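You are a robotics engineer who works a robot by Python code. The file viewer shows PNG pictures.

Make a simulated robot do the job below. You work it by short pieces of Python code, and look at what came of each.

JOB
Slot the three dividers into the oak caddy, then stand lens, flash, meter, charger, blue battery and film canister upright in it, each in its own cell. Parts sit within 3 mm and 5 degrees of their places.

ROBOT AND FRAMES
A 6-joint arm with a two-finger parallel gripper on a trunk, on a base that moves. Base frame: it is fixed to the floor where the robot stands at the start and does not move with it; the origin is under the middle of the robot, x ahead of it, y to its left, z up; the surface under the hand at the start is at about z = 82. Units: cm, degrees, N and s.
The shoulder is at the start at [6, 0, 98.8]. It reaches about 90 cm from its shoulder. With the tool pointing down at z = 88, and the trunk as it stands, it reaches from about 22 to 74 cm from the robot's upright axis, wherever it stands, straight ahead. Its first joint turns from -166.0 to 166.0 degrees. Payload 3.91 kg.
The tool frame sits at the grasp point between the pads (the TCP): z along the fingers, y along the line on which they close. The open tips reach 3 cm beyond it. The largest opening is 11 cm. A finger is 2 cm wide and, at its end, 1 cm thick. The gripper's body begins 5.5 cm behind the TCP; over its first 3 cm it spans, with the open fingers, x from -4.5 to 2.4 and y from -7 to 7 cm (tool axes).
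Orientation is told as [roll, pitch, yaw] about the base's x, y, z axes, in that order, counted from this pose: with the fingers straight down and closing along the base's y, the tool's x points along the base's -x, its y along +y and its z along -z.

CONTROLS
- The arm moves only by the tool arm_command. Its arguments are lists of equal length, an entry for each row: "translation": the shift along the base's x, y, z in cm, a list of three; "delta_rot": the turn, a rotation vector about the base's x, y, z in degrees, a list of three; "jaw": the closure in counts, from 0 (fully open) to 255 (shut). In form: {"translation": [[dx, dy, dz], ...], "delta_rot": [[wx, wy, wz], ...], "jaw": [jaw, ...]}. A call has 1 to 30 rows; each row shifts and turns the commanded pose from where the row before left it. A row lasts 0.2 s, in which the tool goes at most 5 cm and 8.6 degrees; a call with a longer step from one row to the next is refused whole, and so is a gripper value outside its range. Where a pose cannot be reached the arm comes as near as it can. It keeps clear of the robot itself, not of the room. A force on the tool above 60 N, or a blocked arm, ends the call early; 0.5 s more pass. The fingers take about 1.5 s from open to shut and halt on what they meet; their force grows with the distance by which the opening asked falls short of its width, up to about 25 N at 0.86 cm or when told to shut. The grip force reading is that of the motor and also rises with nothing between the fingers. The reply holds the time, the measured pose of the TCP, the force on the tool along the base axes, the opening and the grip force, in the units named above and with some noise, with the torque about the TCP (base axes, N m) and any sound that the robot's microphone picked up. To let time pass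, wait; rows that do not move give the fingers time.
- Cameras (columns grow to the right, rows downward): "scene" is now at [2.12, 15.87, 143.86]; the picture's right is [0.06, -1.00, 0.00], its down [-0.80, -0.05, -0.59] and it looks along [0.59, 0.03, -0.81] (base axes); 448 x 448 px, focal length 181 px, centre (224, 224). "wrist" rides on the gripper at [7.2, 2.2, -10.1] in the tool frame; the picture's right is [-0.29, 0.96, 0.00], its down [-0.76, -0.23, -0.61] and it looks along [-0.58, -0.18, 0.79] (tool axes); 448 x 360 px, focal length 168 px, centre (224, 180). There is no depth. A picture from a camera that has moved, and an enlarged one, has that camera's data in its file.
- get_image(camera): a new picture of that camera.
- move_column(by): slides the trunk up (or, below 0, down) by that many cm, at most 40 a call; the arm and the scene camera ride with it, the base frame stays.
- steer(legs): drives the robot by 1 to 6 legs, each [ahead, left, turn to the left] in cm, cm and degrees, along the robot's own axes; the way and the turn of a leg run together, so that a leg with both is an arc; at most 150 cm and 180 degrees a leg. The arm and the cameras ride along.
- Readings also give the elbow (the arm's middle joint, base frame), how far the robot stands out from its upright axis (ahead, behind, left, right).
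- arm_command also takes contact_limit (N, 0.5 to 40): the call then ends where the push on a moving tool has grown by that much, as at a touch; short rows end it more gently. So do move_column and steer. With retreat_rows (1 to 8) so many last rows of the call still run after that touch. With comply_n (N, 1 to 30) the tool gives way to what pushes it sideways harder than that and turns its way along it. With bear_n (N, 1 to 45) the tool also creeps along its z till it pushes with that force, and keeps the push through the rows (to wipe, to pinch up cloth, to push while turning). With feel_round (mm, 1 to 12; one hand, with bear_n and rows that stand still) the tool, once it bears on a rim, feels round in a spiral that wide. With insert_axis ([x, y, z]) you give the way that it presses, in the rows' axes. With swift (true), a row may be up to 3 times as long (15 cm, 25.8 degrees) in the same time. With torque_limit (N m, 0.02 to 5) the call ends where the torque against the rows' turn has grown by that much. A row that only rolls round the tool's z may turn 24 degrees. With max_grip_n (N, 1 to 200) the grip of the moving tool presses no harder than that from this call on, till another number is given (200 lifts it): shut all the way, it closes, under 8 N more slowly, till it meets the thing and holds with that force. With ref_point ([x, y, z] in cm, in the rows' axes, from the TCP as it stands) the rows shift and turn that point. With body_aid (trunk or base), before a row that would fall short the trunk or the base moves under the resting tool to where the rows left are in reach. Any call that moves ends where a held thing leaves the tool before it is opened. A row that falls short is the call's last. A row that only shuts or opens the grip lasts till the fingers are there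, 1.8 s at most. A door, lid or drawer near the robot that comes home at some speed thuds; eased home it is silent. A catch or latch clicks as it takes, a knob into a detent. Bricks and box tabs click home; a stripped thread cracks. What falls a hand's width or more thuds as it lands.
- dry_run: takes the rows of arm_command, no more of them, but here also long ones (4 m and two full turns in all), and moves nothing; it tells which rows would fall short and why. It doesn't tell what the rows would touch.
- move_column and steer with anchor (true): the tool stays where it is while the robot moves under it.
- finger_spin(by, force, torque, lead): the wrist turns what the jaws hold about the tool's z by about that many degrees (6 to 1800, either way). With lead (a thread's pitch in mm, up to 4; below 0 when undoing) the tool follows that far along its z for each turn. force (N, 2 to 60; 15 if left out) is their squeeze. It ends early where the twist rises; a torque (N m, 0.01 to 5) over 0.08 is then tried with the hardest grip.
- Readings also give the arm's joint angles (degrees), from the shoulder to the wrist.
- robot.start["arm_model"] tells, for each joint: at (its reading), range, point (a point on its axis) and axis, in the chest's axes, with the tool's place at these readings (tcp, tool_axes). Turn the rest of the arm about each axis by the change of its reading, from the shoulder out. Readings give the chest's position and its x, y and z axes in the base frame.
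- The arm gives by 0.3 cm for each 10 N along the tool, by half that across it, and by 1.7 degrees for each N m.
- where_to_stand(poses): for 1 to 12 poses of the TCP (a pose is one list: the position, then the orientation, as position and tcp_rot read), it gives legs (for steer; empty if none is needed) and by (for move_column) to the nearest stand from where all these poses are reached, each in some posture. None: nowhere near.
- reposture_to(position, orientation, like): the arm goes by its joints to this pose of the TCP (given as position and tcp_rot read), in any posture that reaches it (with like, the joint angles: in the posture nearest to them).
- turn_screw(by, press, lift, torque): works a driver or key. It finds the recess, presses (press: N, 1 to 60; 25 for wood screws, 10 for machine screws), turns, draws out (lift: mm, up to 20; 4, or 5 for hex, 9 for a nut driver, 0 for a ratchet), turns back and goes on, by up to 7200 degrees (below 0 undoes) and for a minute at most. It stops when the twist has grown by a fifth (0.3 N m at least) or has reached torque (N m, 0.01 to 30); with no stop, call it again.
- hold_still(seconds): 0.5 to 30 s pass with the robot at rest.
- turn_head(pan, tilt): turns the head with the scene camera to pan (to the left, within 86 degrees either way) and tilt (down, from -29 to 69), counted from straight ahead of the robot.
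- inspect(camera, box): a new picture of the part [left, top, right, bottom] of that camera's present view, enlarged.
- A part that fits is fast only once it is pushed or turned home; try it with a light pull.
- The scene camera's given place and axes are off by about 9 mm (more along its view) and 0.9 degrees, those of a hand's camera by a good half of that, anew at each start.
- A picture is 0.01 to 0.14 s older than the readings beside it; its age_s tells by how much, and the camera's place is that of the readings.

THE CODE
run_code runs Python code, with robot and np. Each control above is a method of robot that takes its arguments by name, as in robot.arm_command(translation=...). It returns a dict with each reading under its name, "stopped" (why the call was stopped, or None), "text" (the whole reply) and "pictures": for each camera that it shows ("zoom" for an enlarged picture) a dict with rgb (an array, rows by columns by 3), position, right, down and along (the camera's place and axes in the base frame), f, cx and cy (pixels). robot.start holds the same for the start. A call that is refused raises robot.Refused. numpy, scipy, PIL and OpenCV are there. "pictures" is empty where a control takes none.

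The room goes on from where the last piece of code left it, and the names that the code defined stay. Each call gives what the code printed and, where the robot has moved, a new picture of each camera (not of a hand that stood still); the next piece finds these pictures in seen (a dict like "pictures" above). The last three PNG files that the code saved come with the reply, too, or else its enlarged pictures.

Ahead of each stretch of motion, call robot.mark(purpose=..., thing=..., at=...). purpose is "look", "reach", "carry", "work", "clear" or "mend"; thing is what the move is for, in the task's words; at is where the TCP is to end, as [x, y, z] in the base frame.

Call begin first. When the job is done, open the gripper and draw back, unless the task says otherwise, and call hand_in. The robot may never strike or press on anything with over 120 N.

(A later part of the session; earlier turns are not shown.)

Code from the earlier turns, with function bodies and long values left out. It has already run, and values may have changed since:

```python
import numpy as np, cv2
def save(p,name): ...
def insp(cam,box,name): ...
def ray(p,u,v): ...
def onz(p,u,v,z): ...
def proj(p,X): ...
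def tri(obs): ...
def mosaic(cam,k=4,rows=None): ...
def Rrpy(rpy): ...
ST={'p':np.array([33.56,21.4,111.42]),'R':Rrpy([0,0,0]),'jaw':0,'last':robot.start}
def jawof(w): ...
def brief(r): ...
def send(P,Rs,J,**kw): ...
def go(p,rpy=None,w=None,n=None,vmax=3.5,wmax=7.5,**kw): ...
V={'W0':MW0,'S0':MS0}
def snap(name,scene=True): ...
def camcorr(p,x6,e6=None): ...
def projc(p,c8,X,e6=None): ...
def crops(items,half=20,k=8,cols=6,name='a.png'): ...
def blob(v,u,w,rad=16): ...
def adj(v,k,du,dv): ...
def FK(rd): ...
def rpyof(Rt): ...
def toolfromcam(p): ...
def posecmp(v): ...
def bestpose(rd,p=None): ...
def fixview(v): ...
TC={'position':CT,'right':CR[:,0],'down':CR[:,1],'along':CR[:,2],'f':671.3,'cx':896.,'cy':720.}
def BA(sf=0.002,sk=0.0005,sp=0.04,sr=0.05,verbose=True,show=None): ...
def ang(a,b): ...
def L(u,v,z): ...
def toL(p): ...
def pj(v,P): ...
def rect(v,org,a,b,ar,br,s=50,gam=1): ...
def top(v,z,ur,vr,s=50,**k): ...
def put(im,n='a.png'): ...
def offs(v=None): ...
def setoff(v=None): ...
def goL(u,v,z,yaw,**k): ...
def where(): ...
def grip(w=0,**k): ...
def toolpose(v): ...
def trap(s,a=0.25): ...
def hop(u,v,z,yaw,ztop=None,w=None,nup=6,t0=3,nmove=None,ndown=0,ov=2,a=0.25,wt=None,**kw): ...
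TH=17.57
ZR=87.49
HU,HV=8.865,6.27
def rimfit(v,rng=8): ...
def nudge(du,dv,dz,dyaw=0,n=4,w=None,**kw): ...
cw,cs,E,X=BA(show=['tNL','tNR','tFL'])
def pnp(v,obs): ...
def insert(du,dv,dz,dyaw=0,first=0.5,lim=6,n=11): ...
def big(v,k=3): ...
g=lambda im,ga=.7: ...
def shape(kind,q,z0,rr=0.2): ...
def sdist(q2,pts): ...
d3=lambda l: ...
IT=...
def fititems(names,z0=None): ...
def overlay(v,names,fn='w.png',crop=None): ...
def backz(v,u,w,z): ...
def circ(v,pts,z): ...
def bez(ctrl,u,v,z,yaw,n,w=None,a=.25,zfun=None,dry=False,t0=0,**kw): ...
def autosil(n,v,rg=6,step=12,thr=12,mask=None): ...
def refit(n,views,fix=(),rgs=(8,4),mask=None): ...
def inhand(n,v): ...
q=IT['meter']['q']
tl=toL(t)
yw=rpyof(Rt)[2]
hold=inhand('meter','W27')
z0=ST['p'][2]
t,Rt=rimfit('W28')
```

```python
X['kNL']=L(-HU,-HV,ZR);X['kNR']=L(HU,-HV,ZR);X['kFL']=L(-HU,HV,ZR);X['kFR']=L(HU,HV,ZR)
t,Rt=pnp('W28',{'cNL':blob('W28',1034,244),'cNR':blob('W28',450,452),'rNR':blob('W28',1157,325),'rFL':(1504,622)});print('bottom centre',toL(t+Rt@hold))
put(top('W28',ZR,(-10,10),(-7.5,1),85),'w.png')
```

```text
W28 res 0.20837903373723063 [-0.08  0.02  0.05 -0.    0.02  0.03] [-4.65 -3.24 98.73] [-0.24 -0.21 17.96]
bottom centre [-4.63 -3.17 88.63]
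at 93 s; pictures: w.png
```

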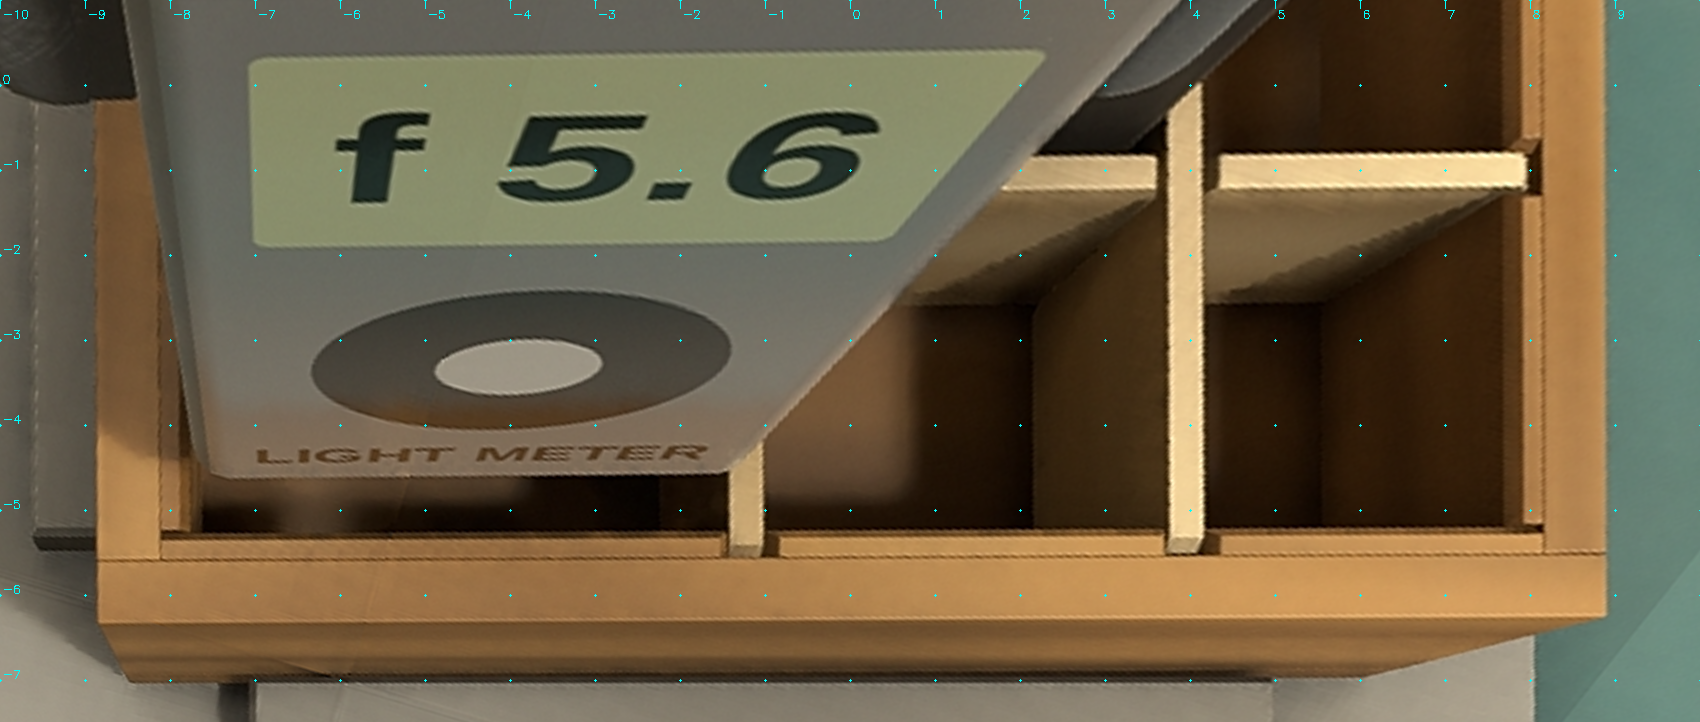

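```python
r=insert(0.01,-0.12,93.68-98.72,-0.05,lim=6)
snap('29');fixview('W29')
print({k:pj('W29',X[k]) for k in ['cNL','cNR','rNR','rFL']})
```

```text
t 95.8 pos [35.73, 0.76, 93.79] rot [-0.1, -0.2, 18.0] F [-0.2, 0.4, 0.6] T [0.07, 0.09, 0.0] open 6.08 grip 17.2 stop None
  at L [-4.56 -3.27 93.76] [-0.16 -0.18 17.98] q [-30.9, 9.4, 0.0, 113.8, -0.3, 56.7, 13.1]
cam [ 28.21   0.54 103.77]
{'cNL': array([1071.03,  255.97]), 'cNR': array([365.67, 500.64]), 'rNR': array([1218.03,  353.02]), 'rFL': array([1603.23,  689.49])}
at 96 s; pictures: scene, wrist, w.png, s.png
```

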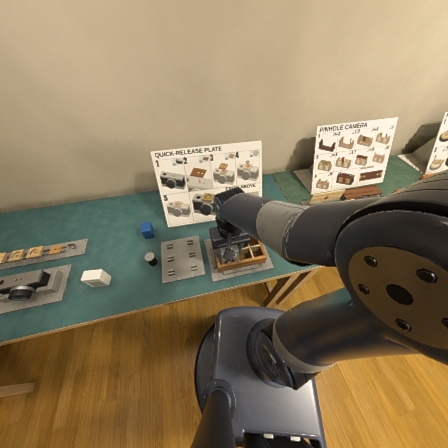

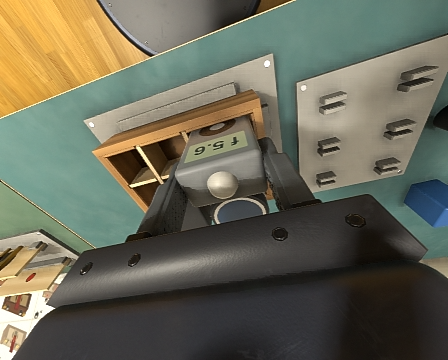

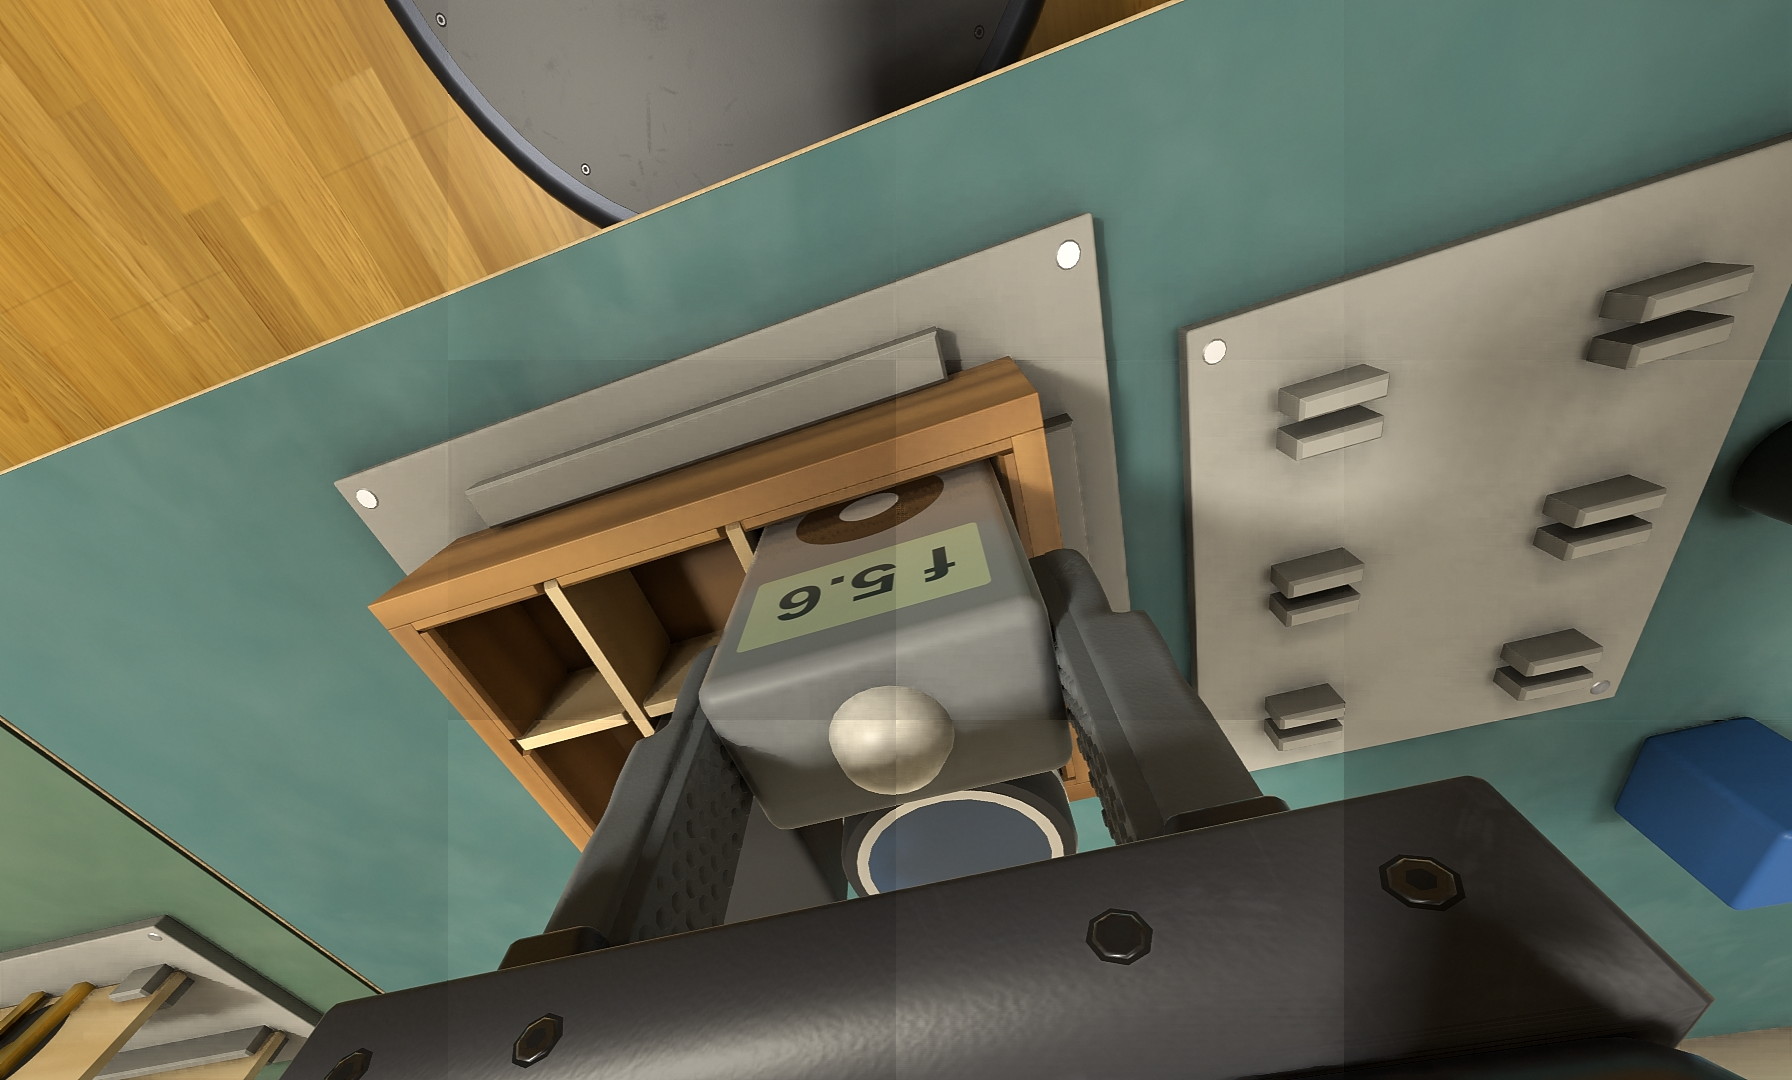

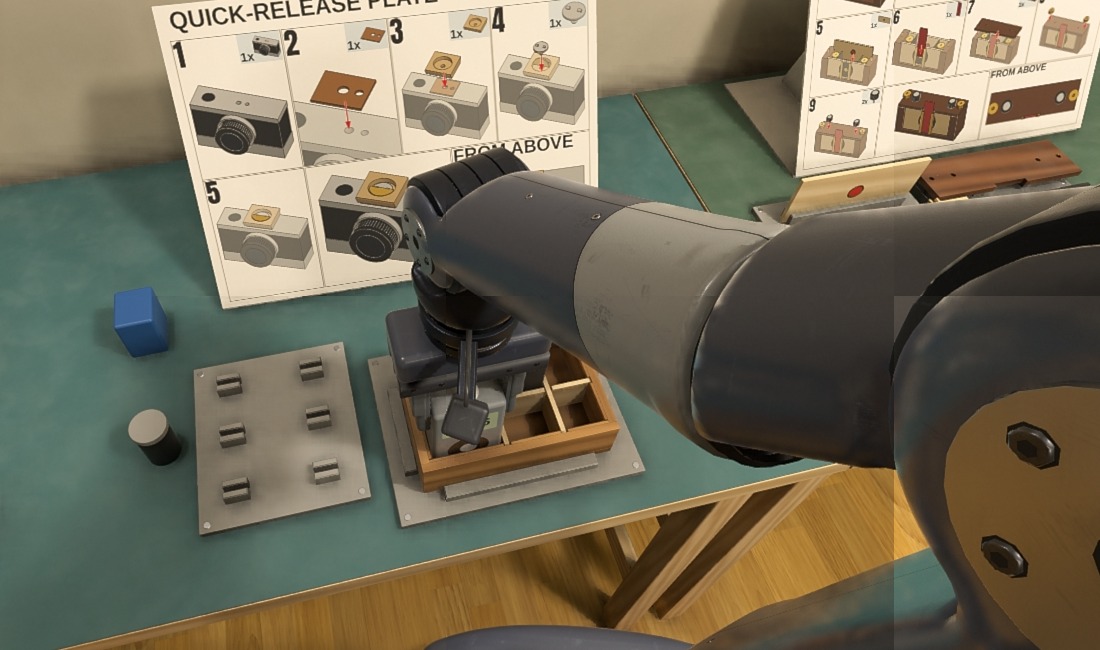

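```python
robot.mark(purpose='clear',thing='meter',at=L(-4.57,-3.2,100).tolist())
grip(7.6)
robot.mark(purpose='reach',thing='charger',at=L(-49.1,0.3,89.4).tolist())
r=hop(-49.1,0.33,94.0,10.9,ztop=100,nup=6,t0=5,ndown=9,ov=9)
snap('30');fixview('W30')
refit('charger',['W30'],fix=(),rgs=(8,4,3));overlay('W30',['charger','can'])
```

```text
t 96.4 pos [35.83, 0.79, 93.6] rot [-0.1, -0.2, 18.0] F [-0.5, 0.5, -0.9] T [0.0, 0.0, -0.02] open 7.55 grip 0.0 stop None
t 100.8 pos [25.83, 44.31, 94.03] rot [-0.2, -0.1, 11.0] F [-0.1, -0.3, 0.6] T [-0.01, -0.02, 0.01] open 7.55 grip 0.0 stop None
  at L [-49.1   0.3  94. ] [-0.2  -0.18 11.07] q [-75.4, 53.9, 0.0, 44.6, -0.3, 81.5, 64.3]
cam [ 18.17  44.88 104.22]
charger [-49.02   0.35  -6.9    5.68   3.24   6.62] n 67 med 0.06528621569975712
at 101 s; pictures: scene, wrist, s.png, w.png
```

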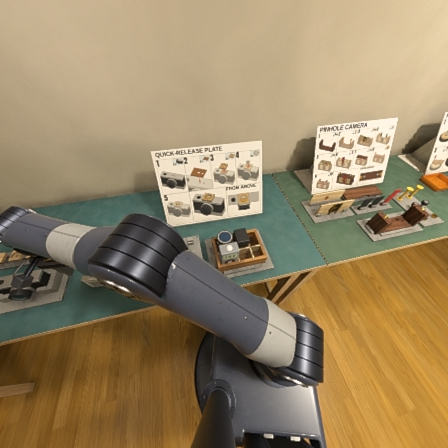

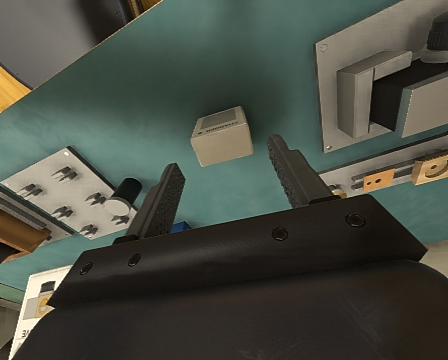

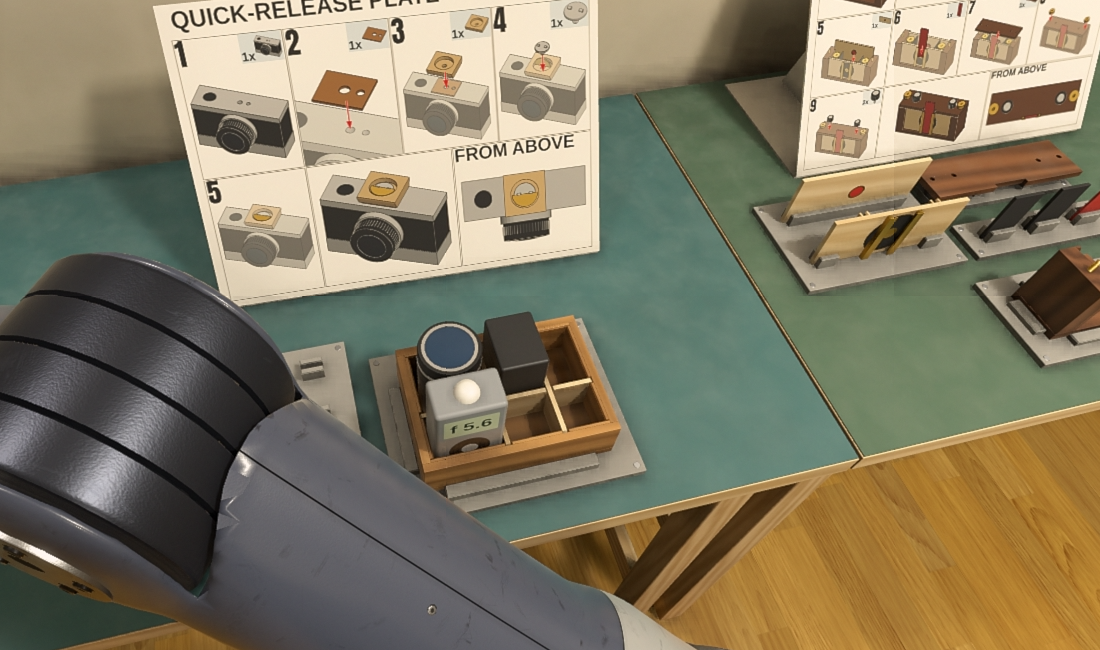

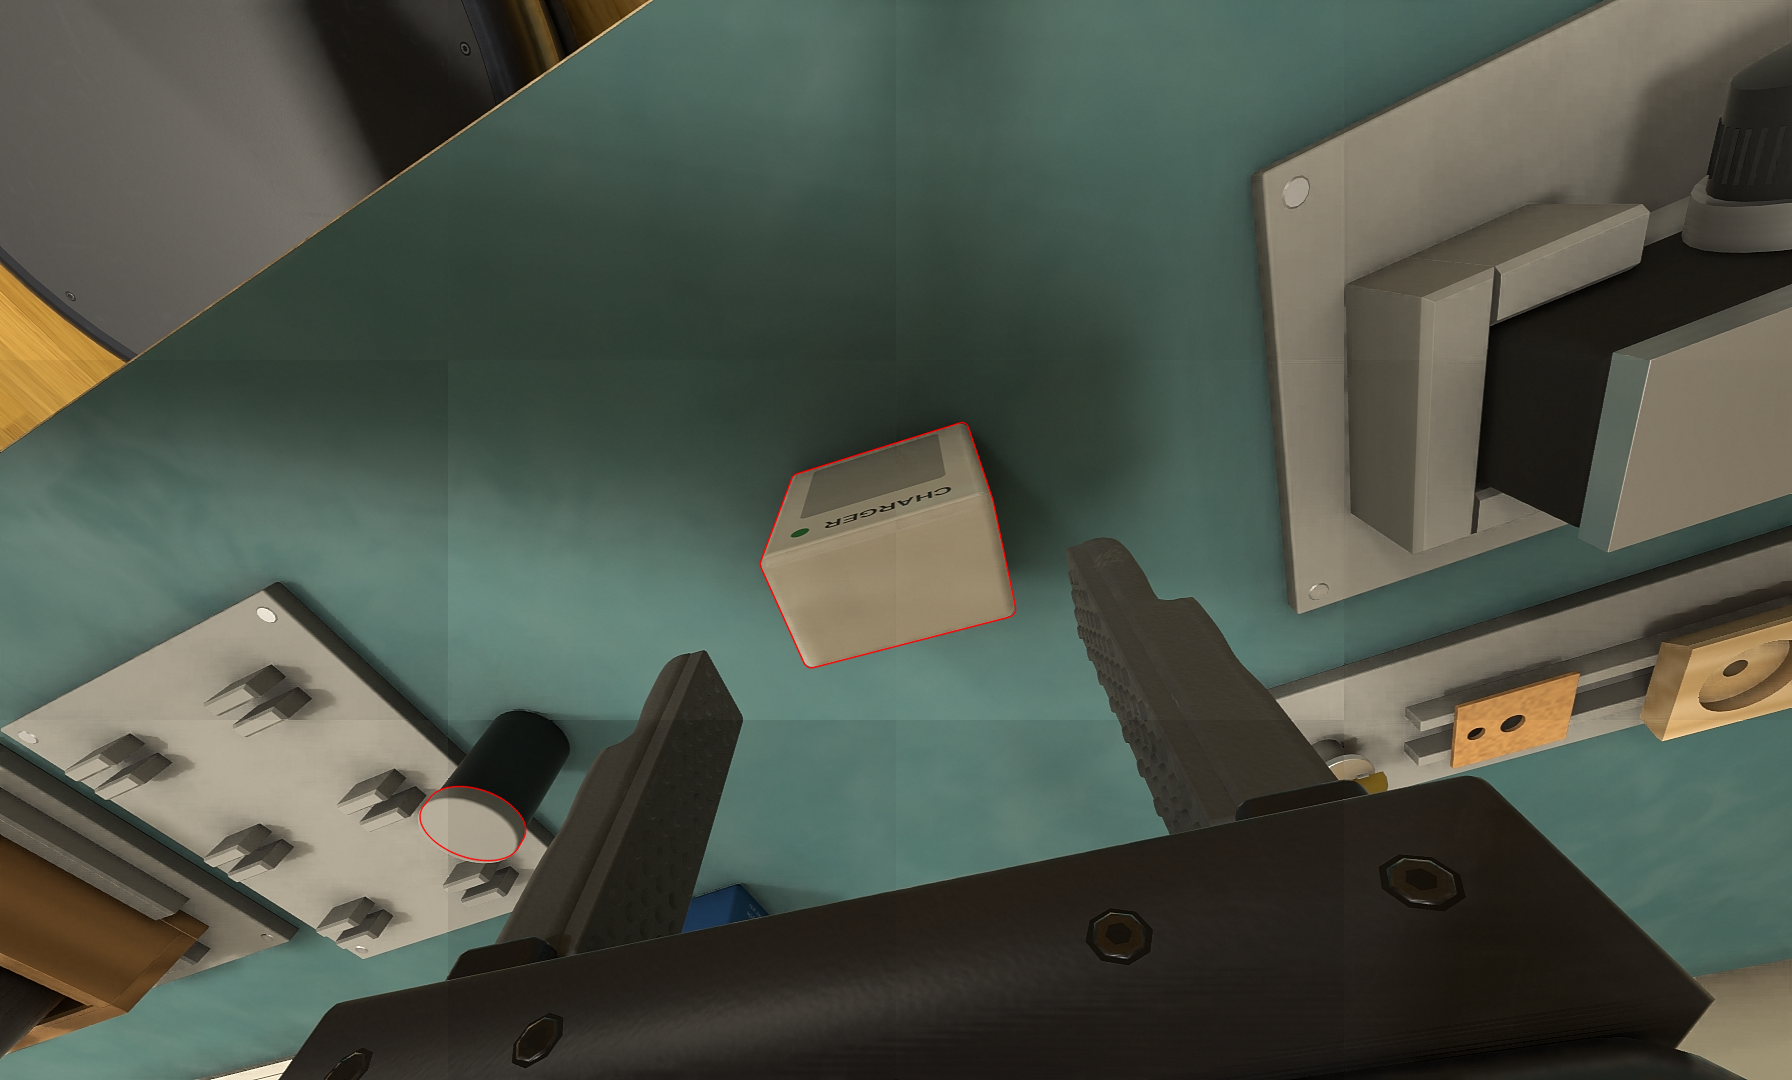

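```python
q=IT['charger']['q'];tl=toL(V['W30']['tcp']);yw=rpyof(V['W30']['Rt'])[2]
r=nudge(q[0]-tl[0]-0.05,q[1]-tl[1],89.45-tl[2],TH+q[2]-yw,n=5,w=7.0)
r=grip(0,max_grip_n=18)
snap('31',scene=False);fixview('W31')
refit('charger',['W31'],fix=(3,4),rgs=(8,4,3));overlay('W31',['charger'],crop=(500,350,1300,950))
hold=inhand('charger','W31')
```

```text
t 102.1 pos [25.96, 44.27, 89.45] rot [-0.4, -0.1, 10.6] F [-0.3, 0.9, -0.7] T [0.03, 0.01, 0.01] open 7.0 grip 0.0 stop None
  at L [-49.08   0.43  89.38] [-0.38 -0.13 10.59] q [-75.3, 56.7, 0.0, 47.6, -0.3, 75.9, 64.8]
t 103.1 pos [25.74, 44.34, 89.35] rot [-0.4, -0.1, 10.6] F [-0.5, 0.1, 1.1] T [0.02, 0.02, 0.02] open 5.65 grip 15.9 stop None
cam [18.24 45.21 99.62]
charger [-49.19   0.38  -6.95   5.68   3.24   6.57] n 85 med 0.1744526444224448
hold [-0.05  0.05  7.38] tool [-49.2    0.31  89.39] [-0.37 -0.11 10.62] rel yaw 0.002575073574877962
at 103 s; pictures: scene, wrist, w.png
```

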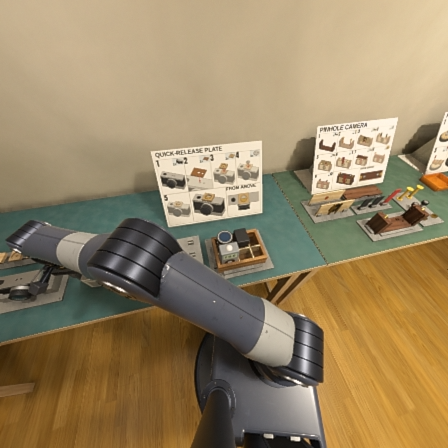

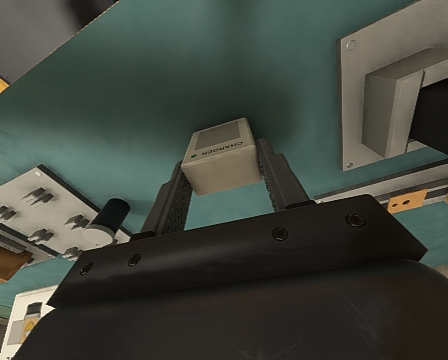

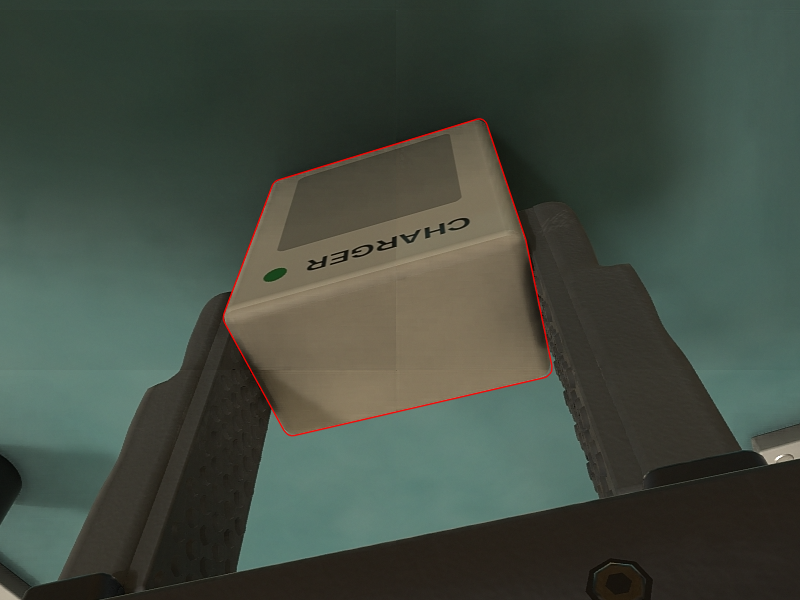

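```python
hold[1]=0.02
robot.mark(purpose='carry',thing='charger',at=L(5.97,2.25,91.05).tolist())
r=hop(6.08,2.3,95.9,107.9,ztop=104.5,nup=11,t0=3,nmove=19,ndown=8,ov=3)
snap('32');fixview('W32');t,Rt=rimfit('W32');print('bottom centre',toL(t+Rt@hold))
put(top('W32',ZR,(-3,10),(-7,7),70),'t.png')
```

```text
t 108.9 pos [44.4, -7.54, 95.85] rot [-0.4, -0.3, 107.7] F [-1.4, -0.1, -0.3] T [-0.01, -0.02, 0.01] open 5.65 grip 16.3 stop None
  at L [ 5.97  2.38 95.86] [ -0.41  -0.27 107.68] q [-11.0, 14.3, 0.0, 103.5, 0.3, 61.8, -96.8]
cam [ 44.37 -15.22 105.92]
W32 n 50 med 0.26662023548964264 e [-0.1   0.09  0.04  0.03  0.02 -0.08] tool [ 5.84  2.3  95.89] [ -0.38  -0.23 107.57] tip4.4 [ 5.82  2.33 91.49]
bottom centre [ 5.76  2.33 88.51]
at 109 s; pictures: scene, wrist, w.png, s.png, t.png
```

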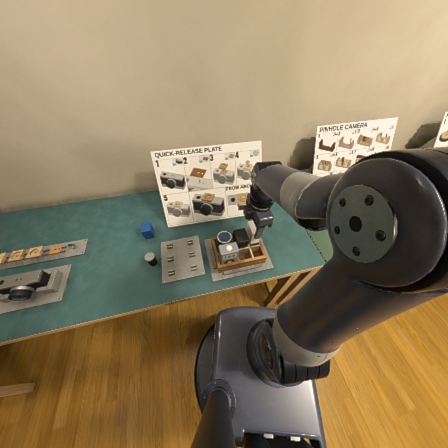

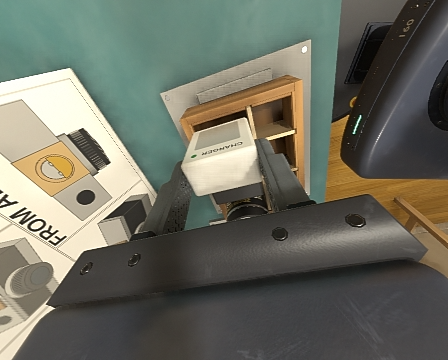

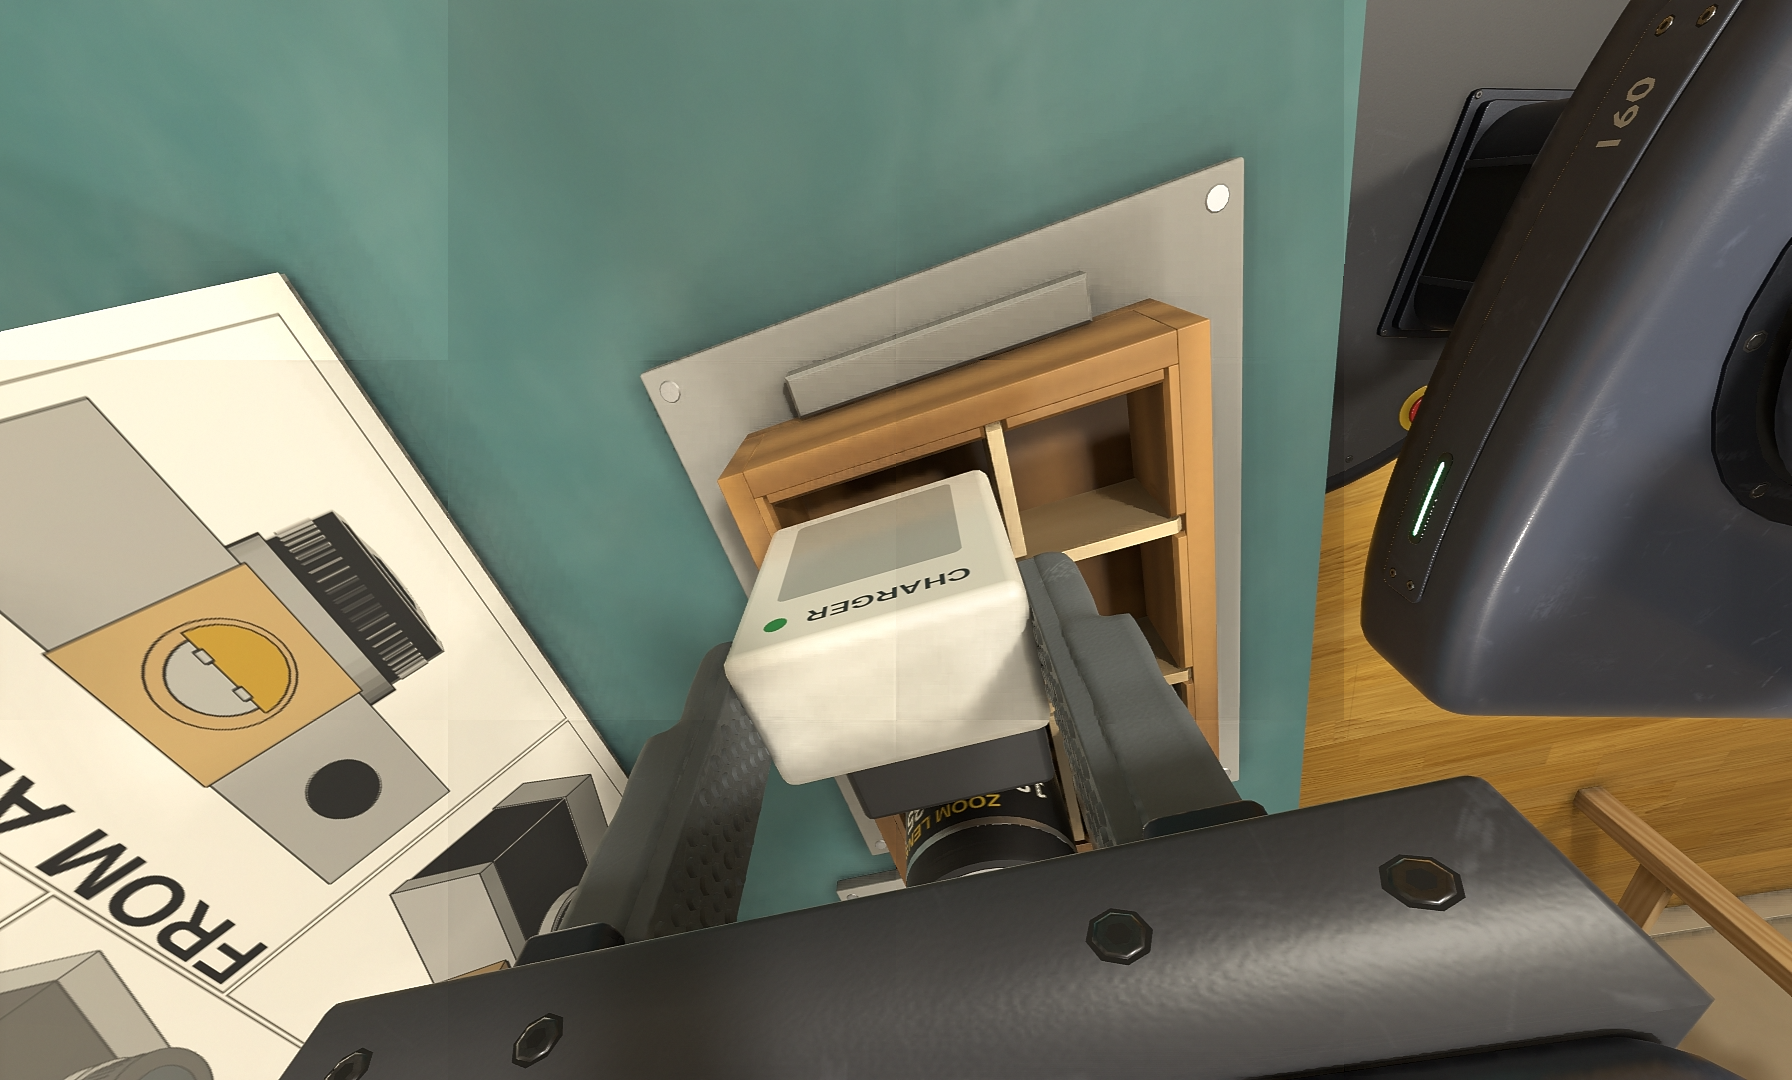

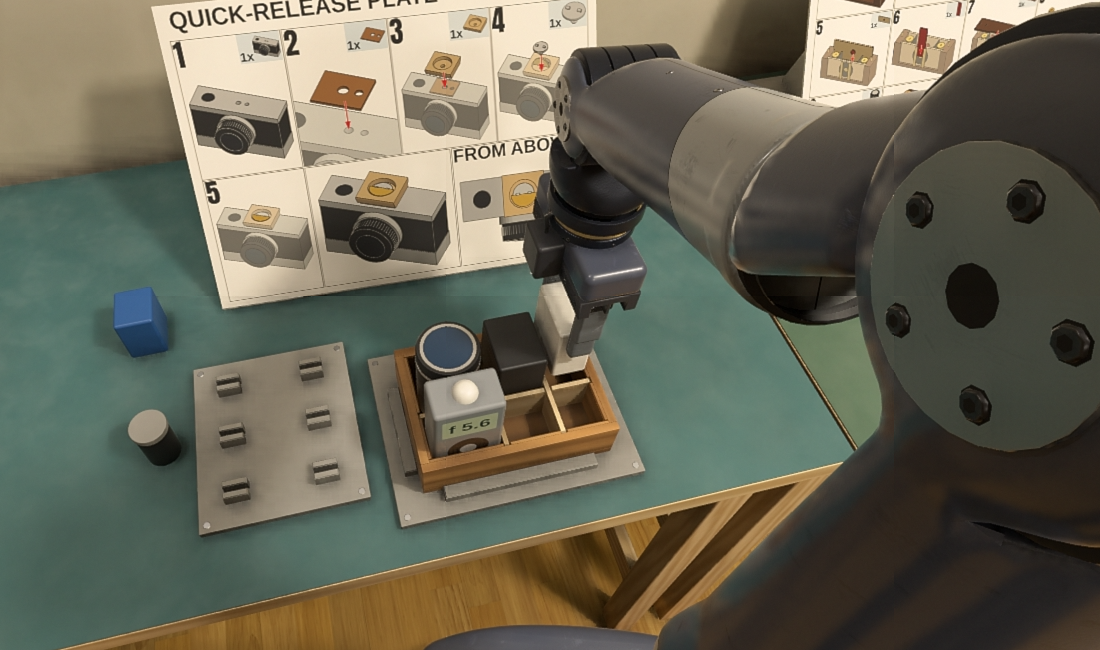

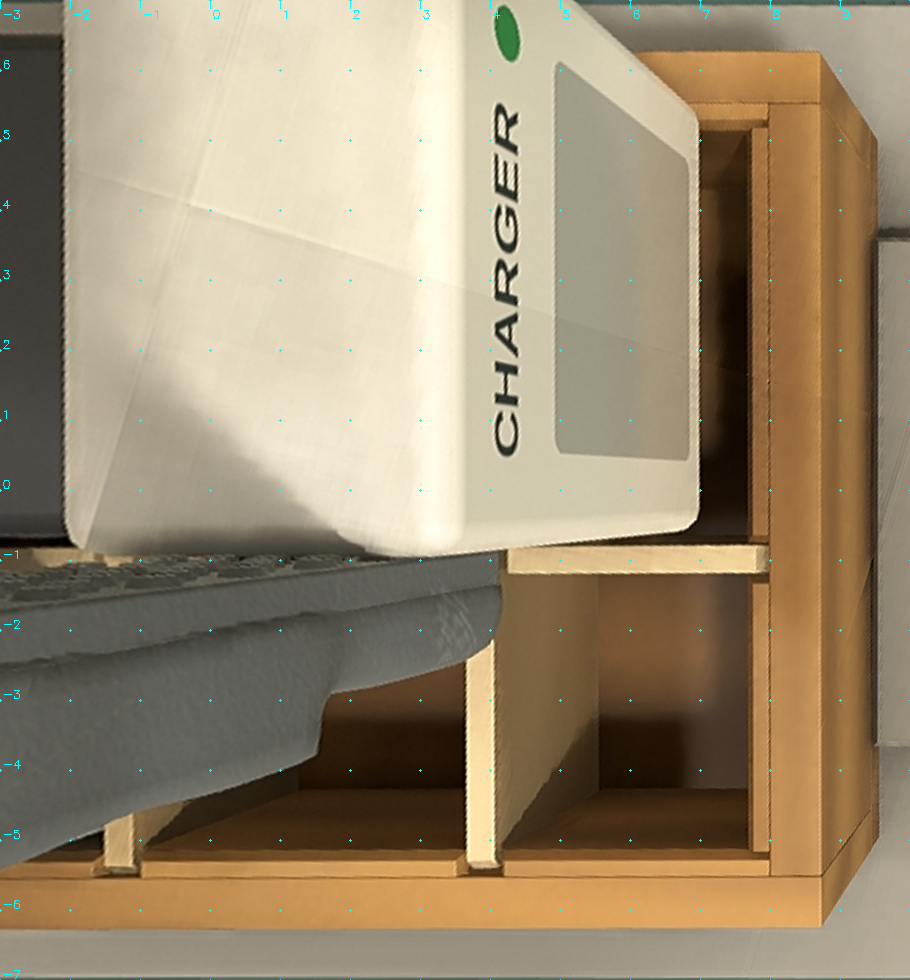

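```python
t,Rt=pnp('W32',{'kNR':(1210,320.3),'kFR':(719,480.5)});print('bottom centre',toL(t+Rt@hold))
r=insert(0.05,-0.03,90.97-95.89,0,lim=6)
snap('33');fixview('W33')
print({k:pj('W33',X[k]) for k in ['kNR','kFR']})
```

```text
W32 res 0.48678374523524326 [-0.03 -0.06  0.13 -0.01  0.01 -0.02] [ 6.01  2.32 95.97] [ -0.38  -0.19 107.63]
bottom centre [ 5.93  2.35 88.59]
t 112.1 pos [44.3, -7.74, 90.99] rot [-0.4, -0.2, 107.7] F [-0.5, -0.2, 0.5] T [-0.01, -0.02, 0.0] open 5.65 grip 15.5 stop None
  at L [ 6.07  2.25 91.  ] [ -0.41  -0.2  107.71] q [-10.9, 19.3, 0.0, 107.5, 0.3, 52.8, -97.0]
cam [ 44.35 -15.27 101.05]
{'kNR': array([1313.52,  363.95]), 'kFR': array([665.46, 560.68])}
at 112 s; pictures: scene, wrist, w.png, s.png
```

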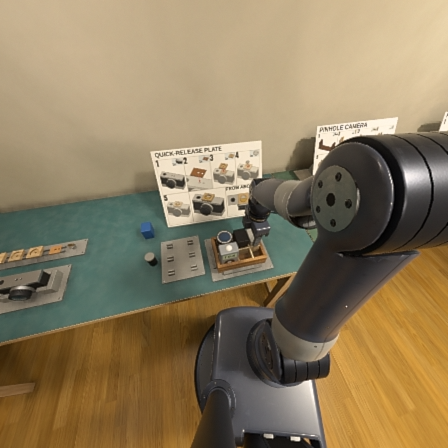

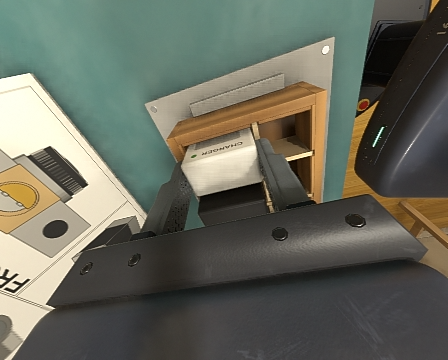

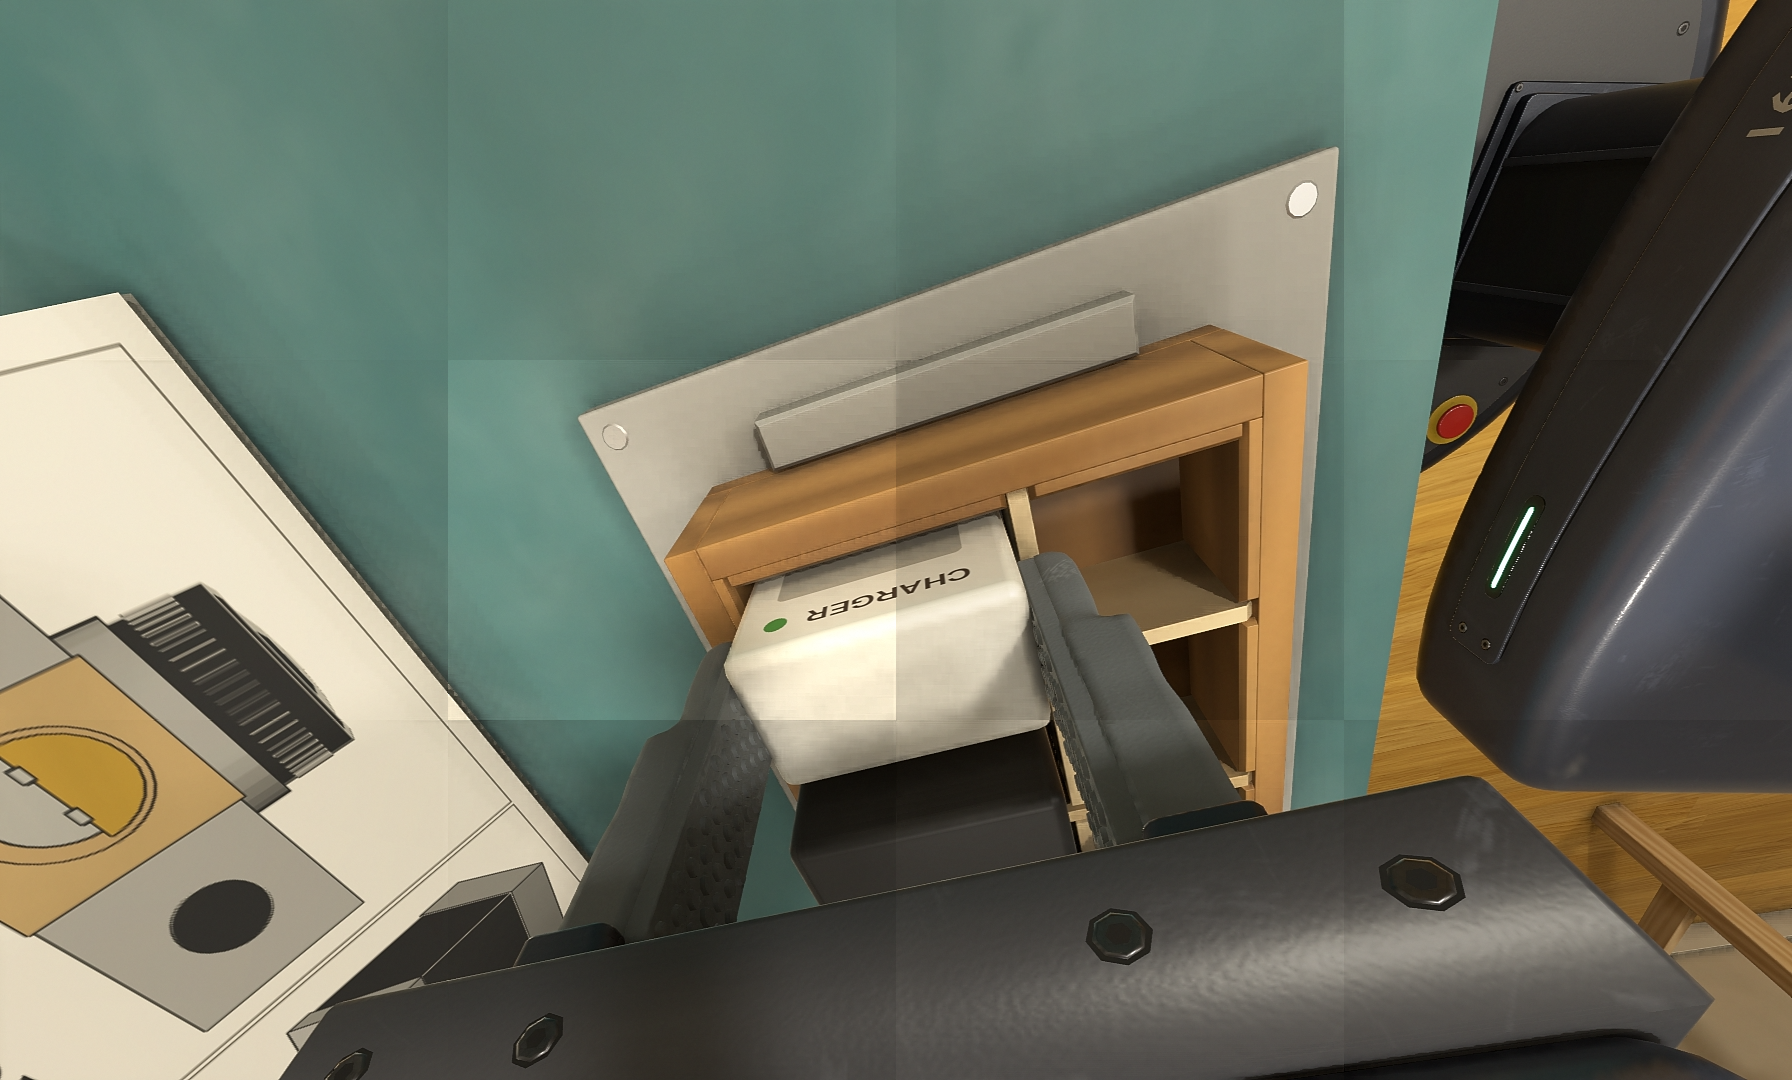

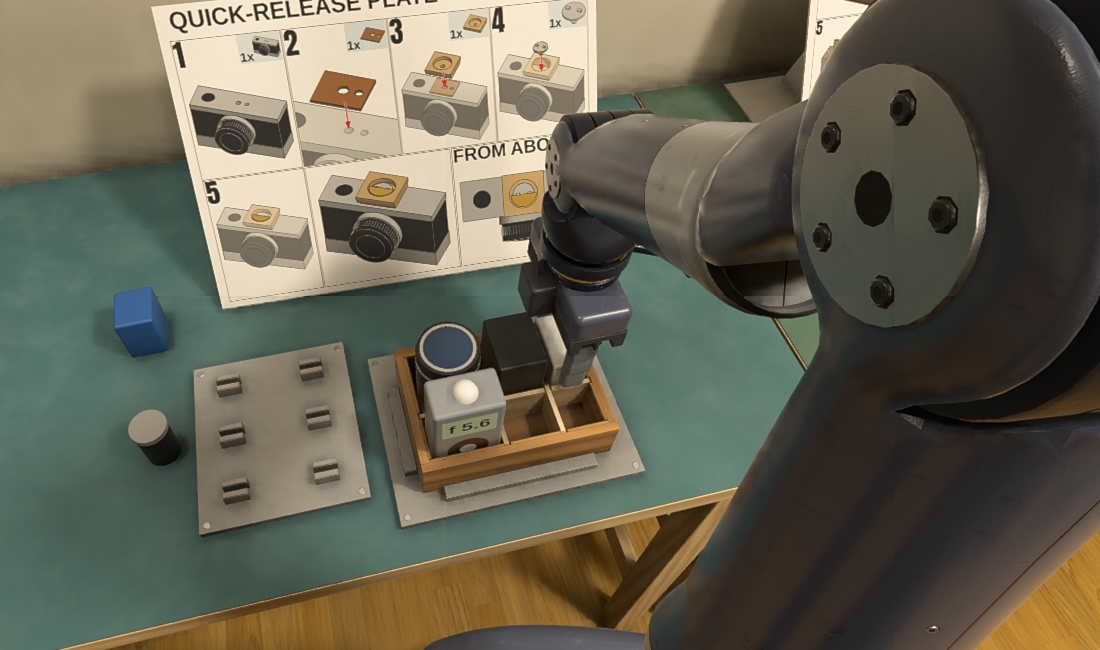

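```python
t,Rt=pnp('W33',{'kNR':(1308,361),'kFR':(664.5,559)});print('bottom centre',toL(t+Rt@hold))
def toolx(u,w,x=0.97):
    o,Rm=camcorr(TC,cw);d=Rm@np.array([(u-896)/671.3,(w-720)/671.3,1]);return o+d*(x-o[0])/d[0]
for p in [(933,586),(950,578),(965,576),(980,580),(990,596),(996,620),(1001,642),(1020,643),(1033,676),(1037,705),(1078,833)]:
    print(p,toolx(*p)-[0,1.08,0])
robot.mark(purpose='clear',thing='charger',at=L(5.97,2.25,99).tolist())
grip(7.0)
robot.mark(purpose='reach',thing='blue battery',at=L(-32.9,17,89.5).tolist())
z0=ST['p'][2]
r=bez((-30,5),-32.95,17.0,93.2,20.0,18,t0=4,w=5.6,zfun=lambda i:z0+(100-z0)*trap(i/7,.4)-6.8*trap((i-13)/9,.4))
snap('34');fixview('W34')
refit('batt',['W34'],fix=(),rgs=(8,4,3));overlay('W34',['batt','can'])
```

```text
W33 res 0.5914822907163853 [-0.05  0.01  0.09 -0.    0.02 -0.05] [ 6.01  2.21 91.07] [ -0.37  -0.17 107.68]
bottom centre [ 5.94  2.24 83.7 ]
(933, 586) [0.97 0.11 2.88]
(950, 578) [0.97 0.48 3.02]
(965, 576) [0.97 0.78 2.93]
(980, 580) [0.97 1.05 2.58]
(990, 596) [0.97 1.16 1.83]
(996, 620) [0.97 1.16 0.9 ]
(1001, 642) [0.97 1.15 0.15]
(1020, 643) [ 0.97  1.44 -0.02]
(1033, 676) [ 0.97  1.49 -1.03]
(1037, 705) [ 0.97  1.43 -1.75]
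(1078, 833) [ 0.97  1.46 -4.25]
t 112.7 pos [44.34, -7.69, 90.94] rot [-0.4, -0.2, 107.7] F [-1.3, 1.2, -0.1] T [0.01, 0.03, 0.01] open 7.04 grip 0.1 stop None
t 118.3 pos [46.69, 34.09, 93.31] rot [-0.3, 0.2, 20.2] F [-0.2, -0.2, 0.8] T [0.02, 0.04, -0.01] open 5.76 grip 0.2 stop None
  at L [-33.    17.07  93.28] [-0.29  0.22 20.21] q [-53.2, 54.1, 0.0, 45.6, -0.1, 80.6, 33.0]
cam [ 39.1   33.53 103.46]
batt [-32.84  16.95   1.75   3.62   4.37   5.69] n 58 med 0.2628572271910343
at 118 s; pictures: scene, wrist, s.png, w.png
```

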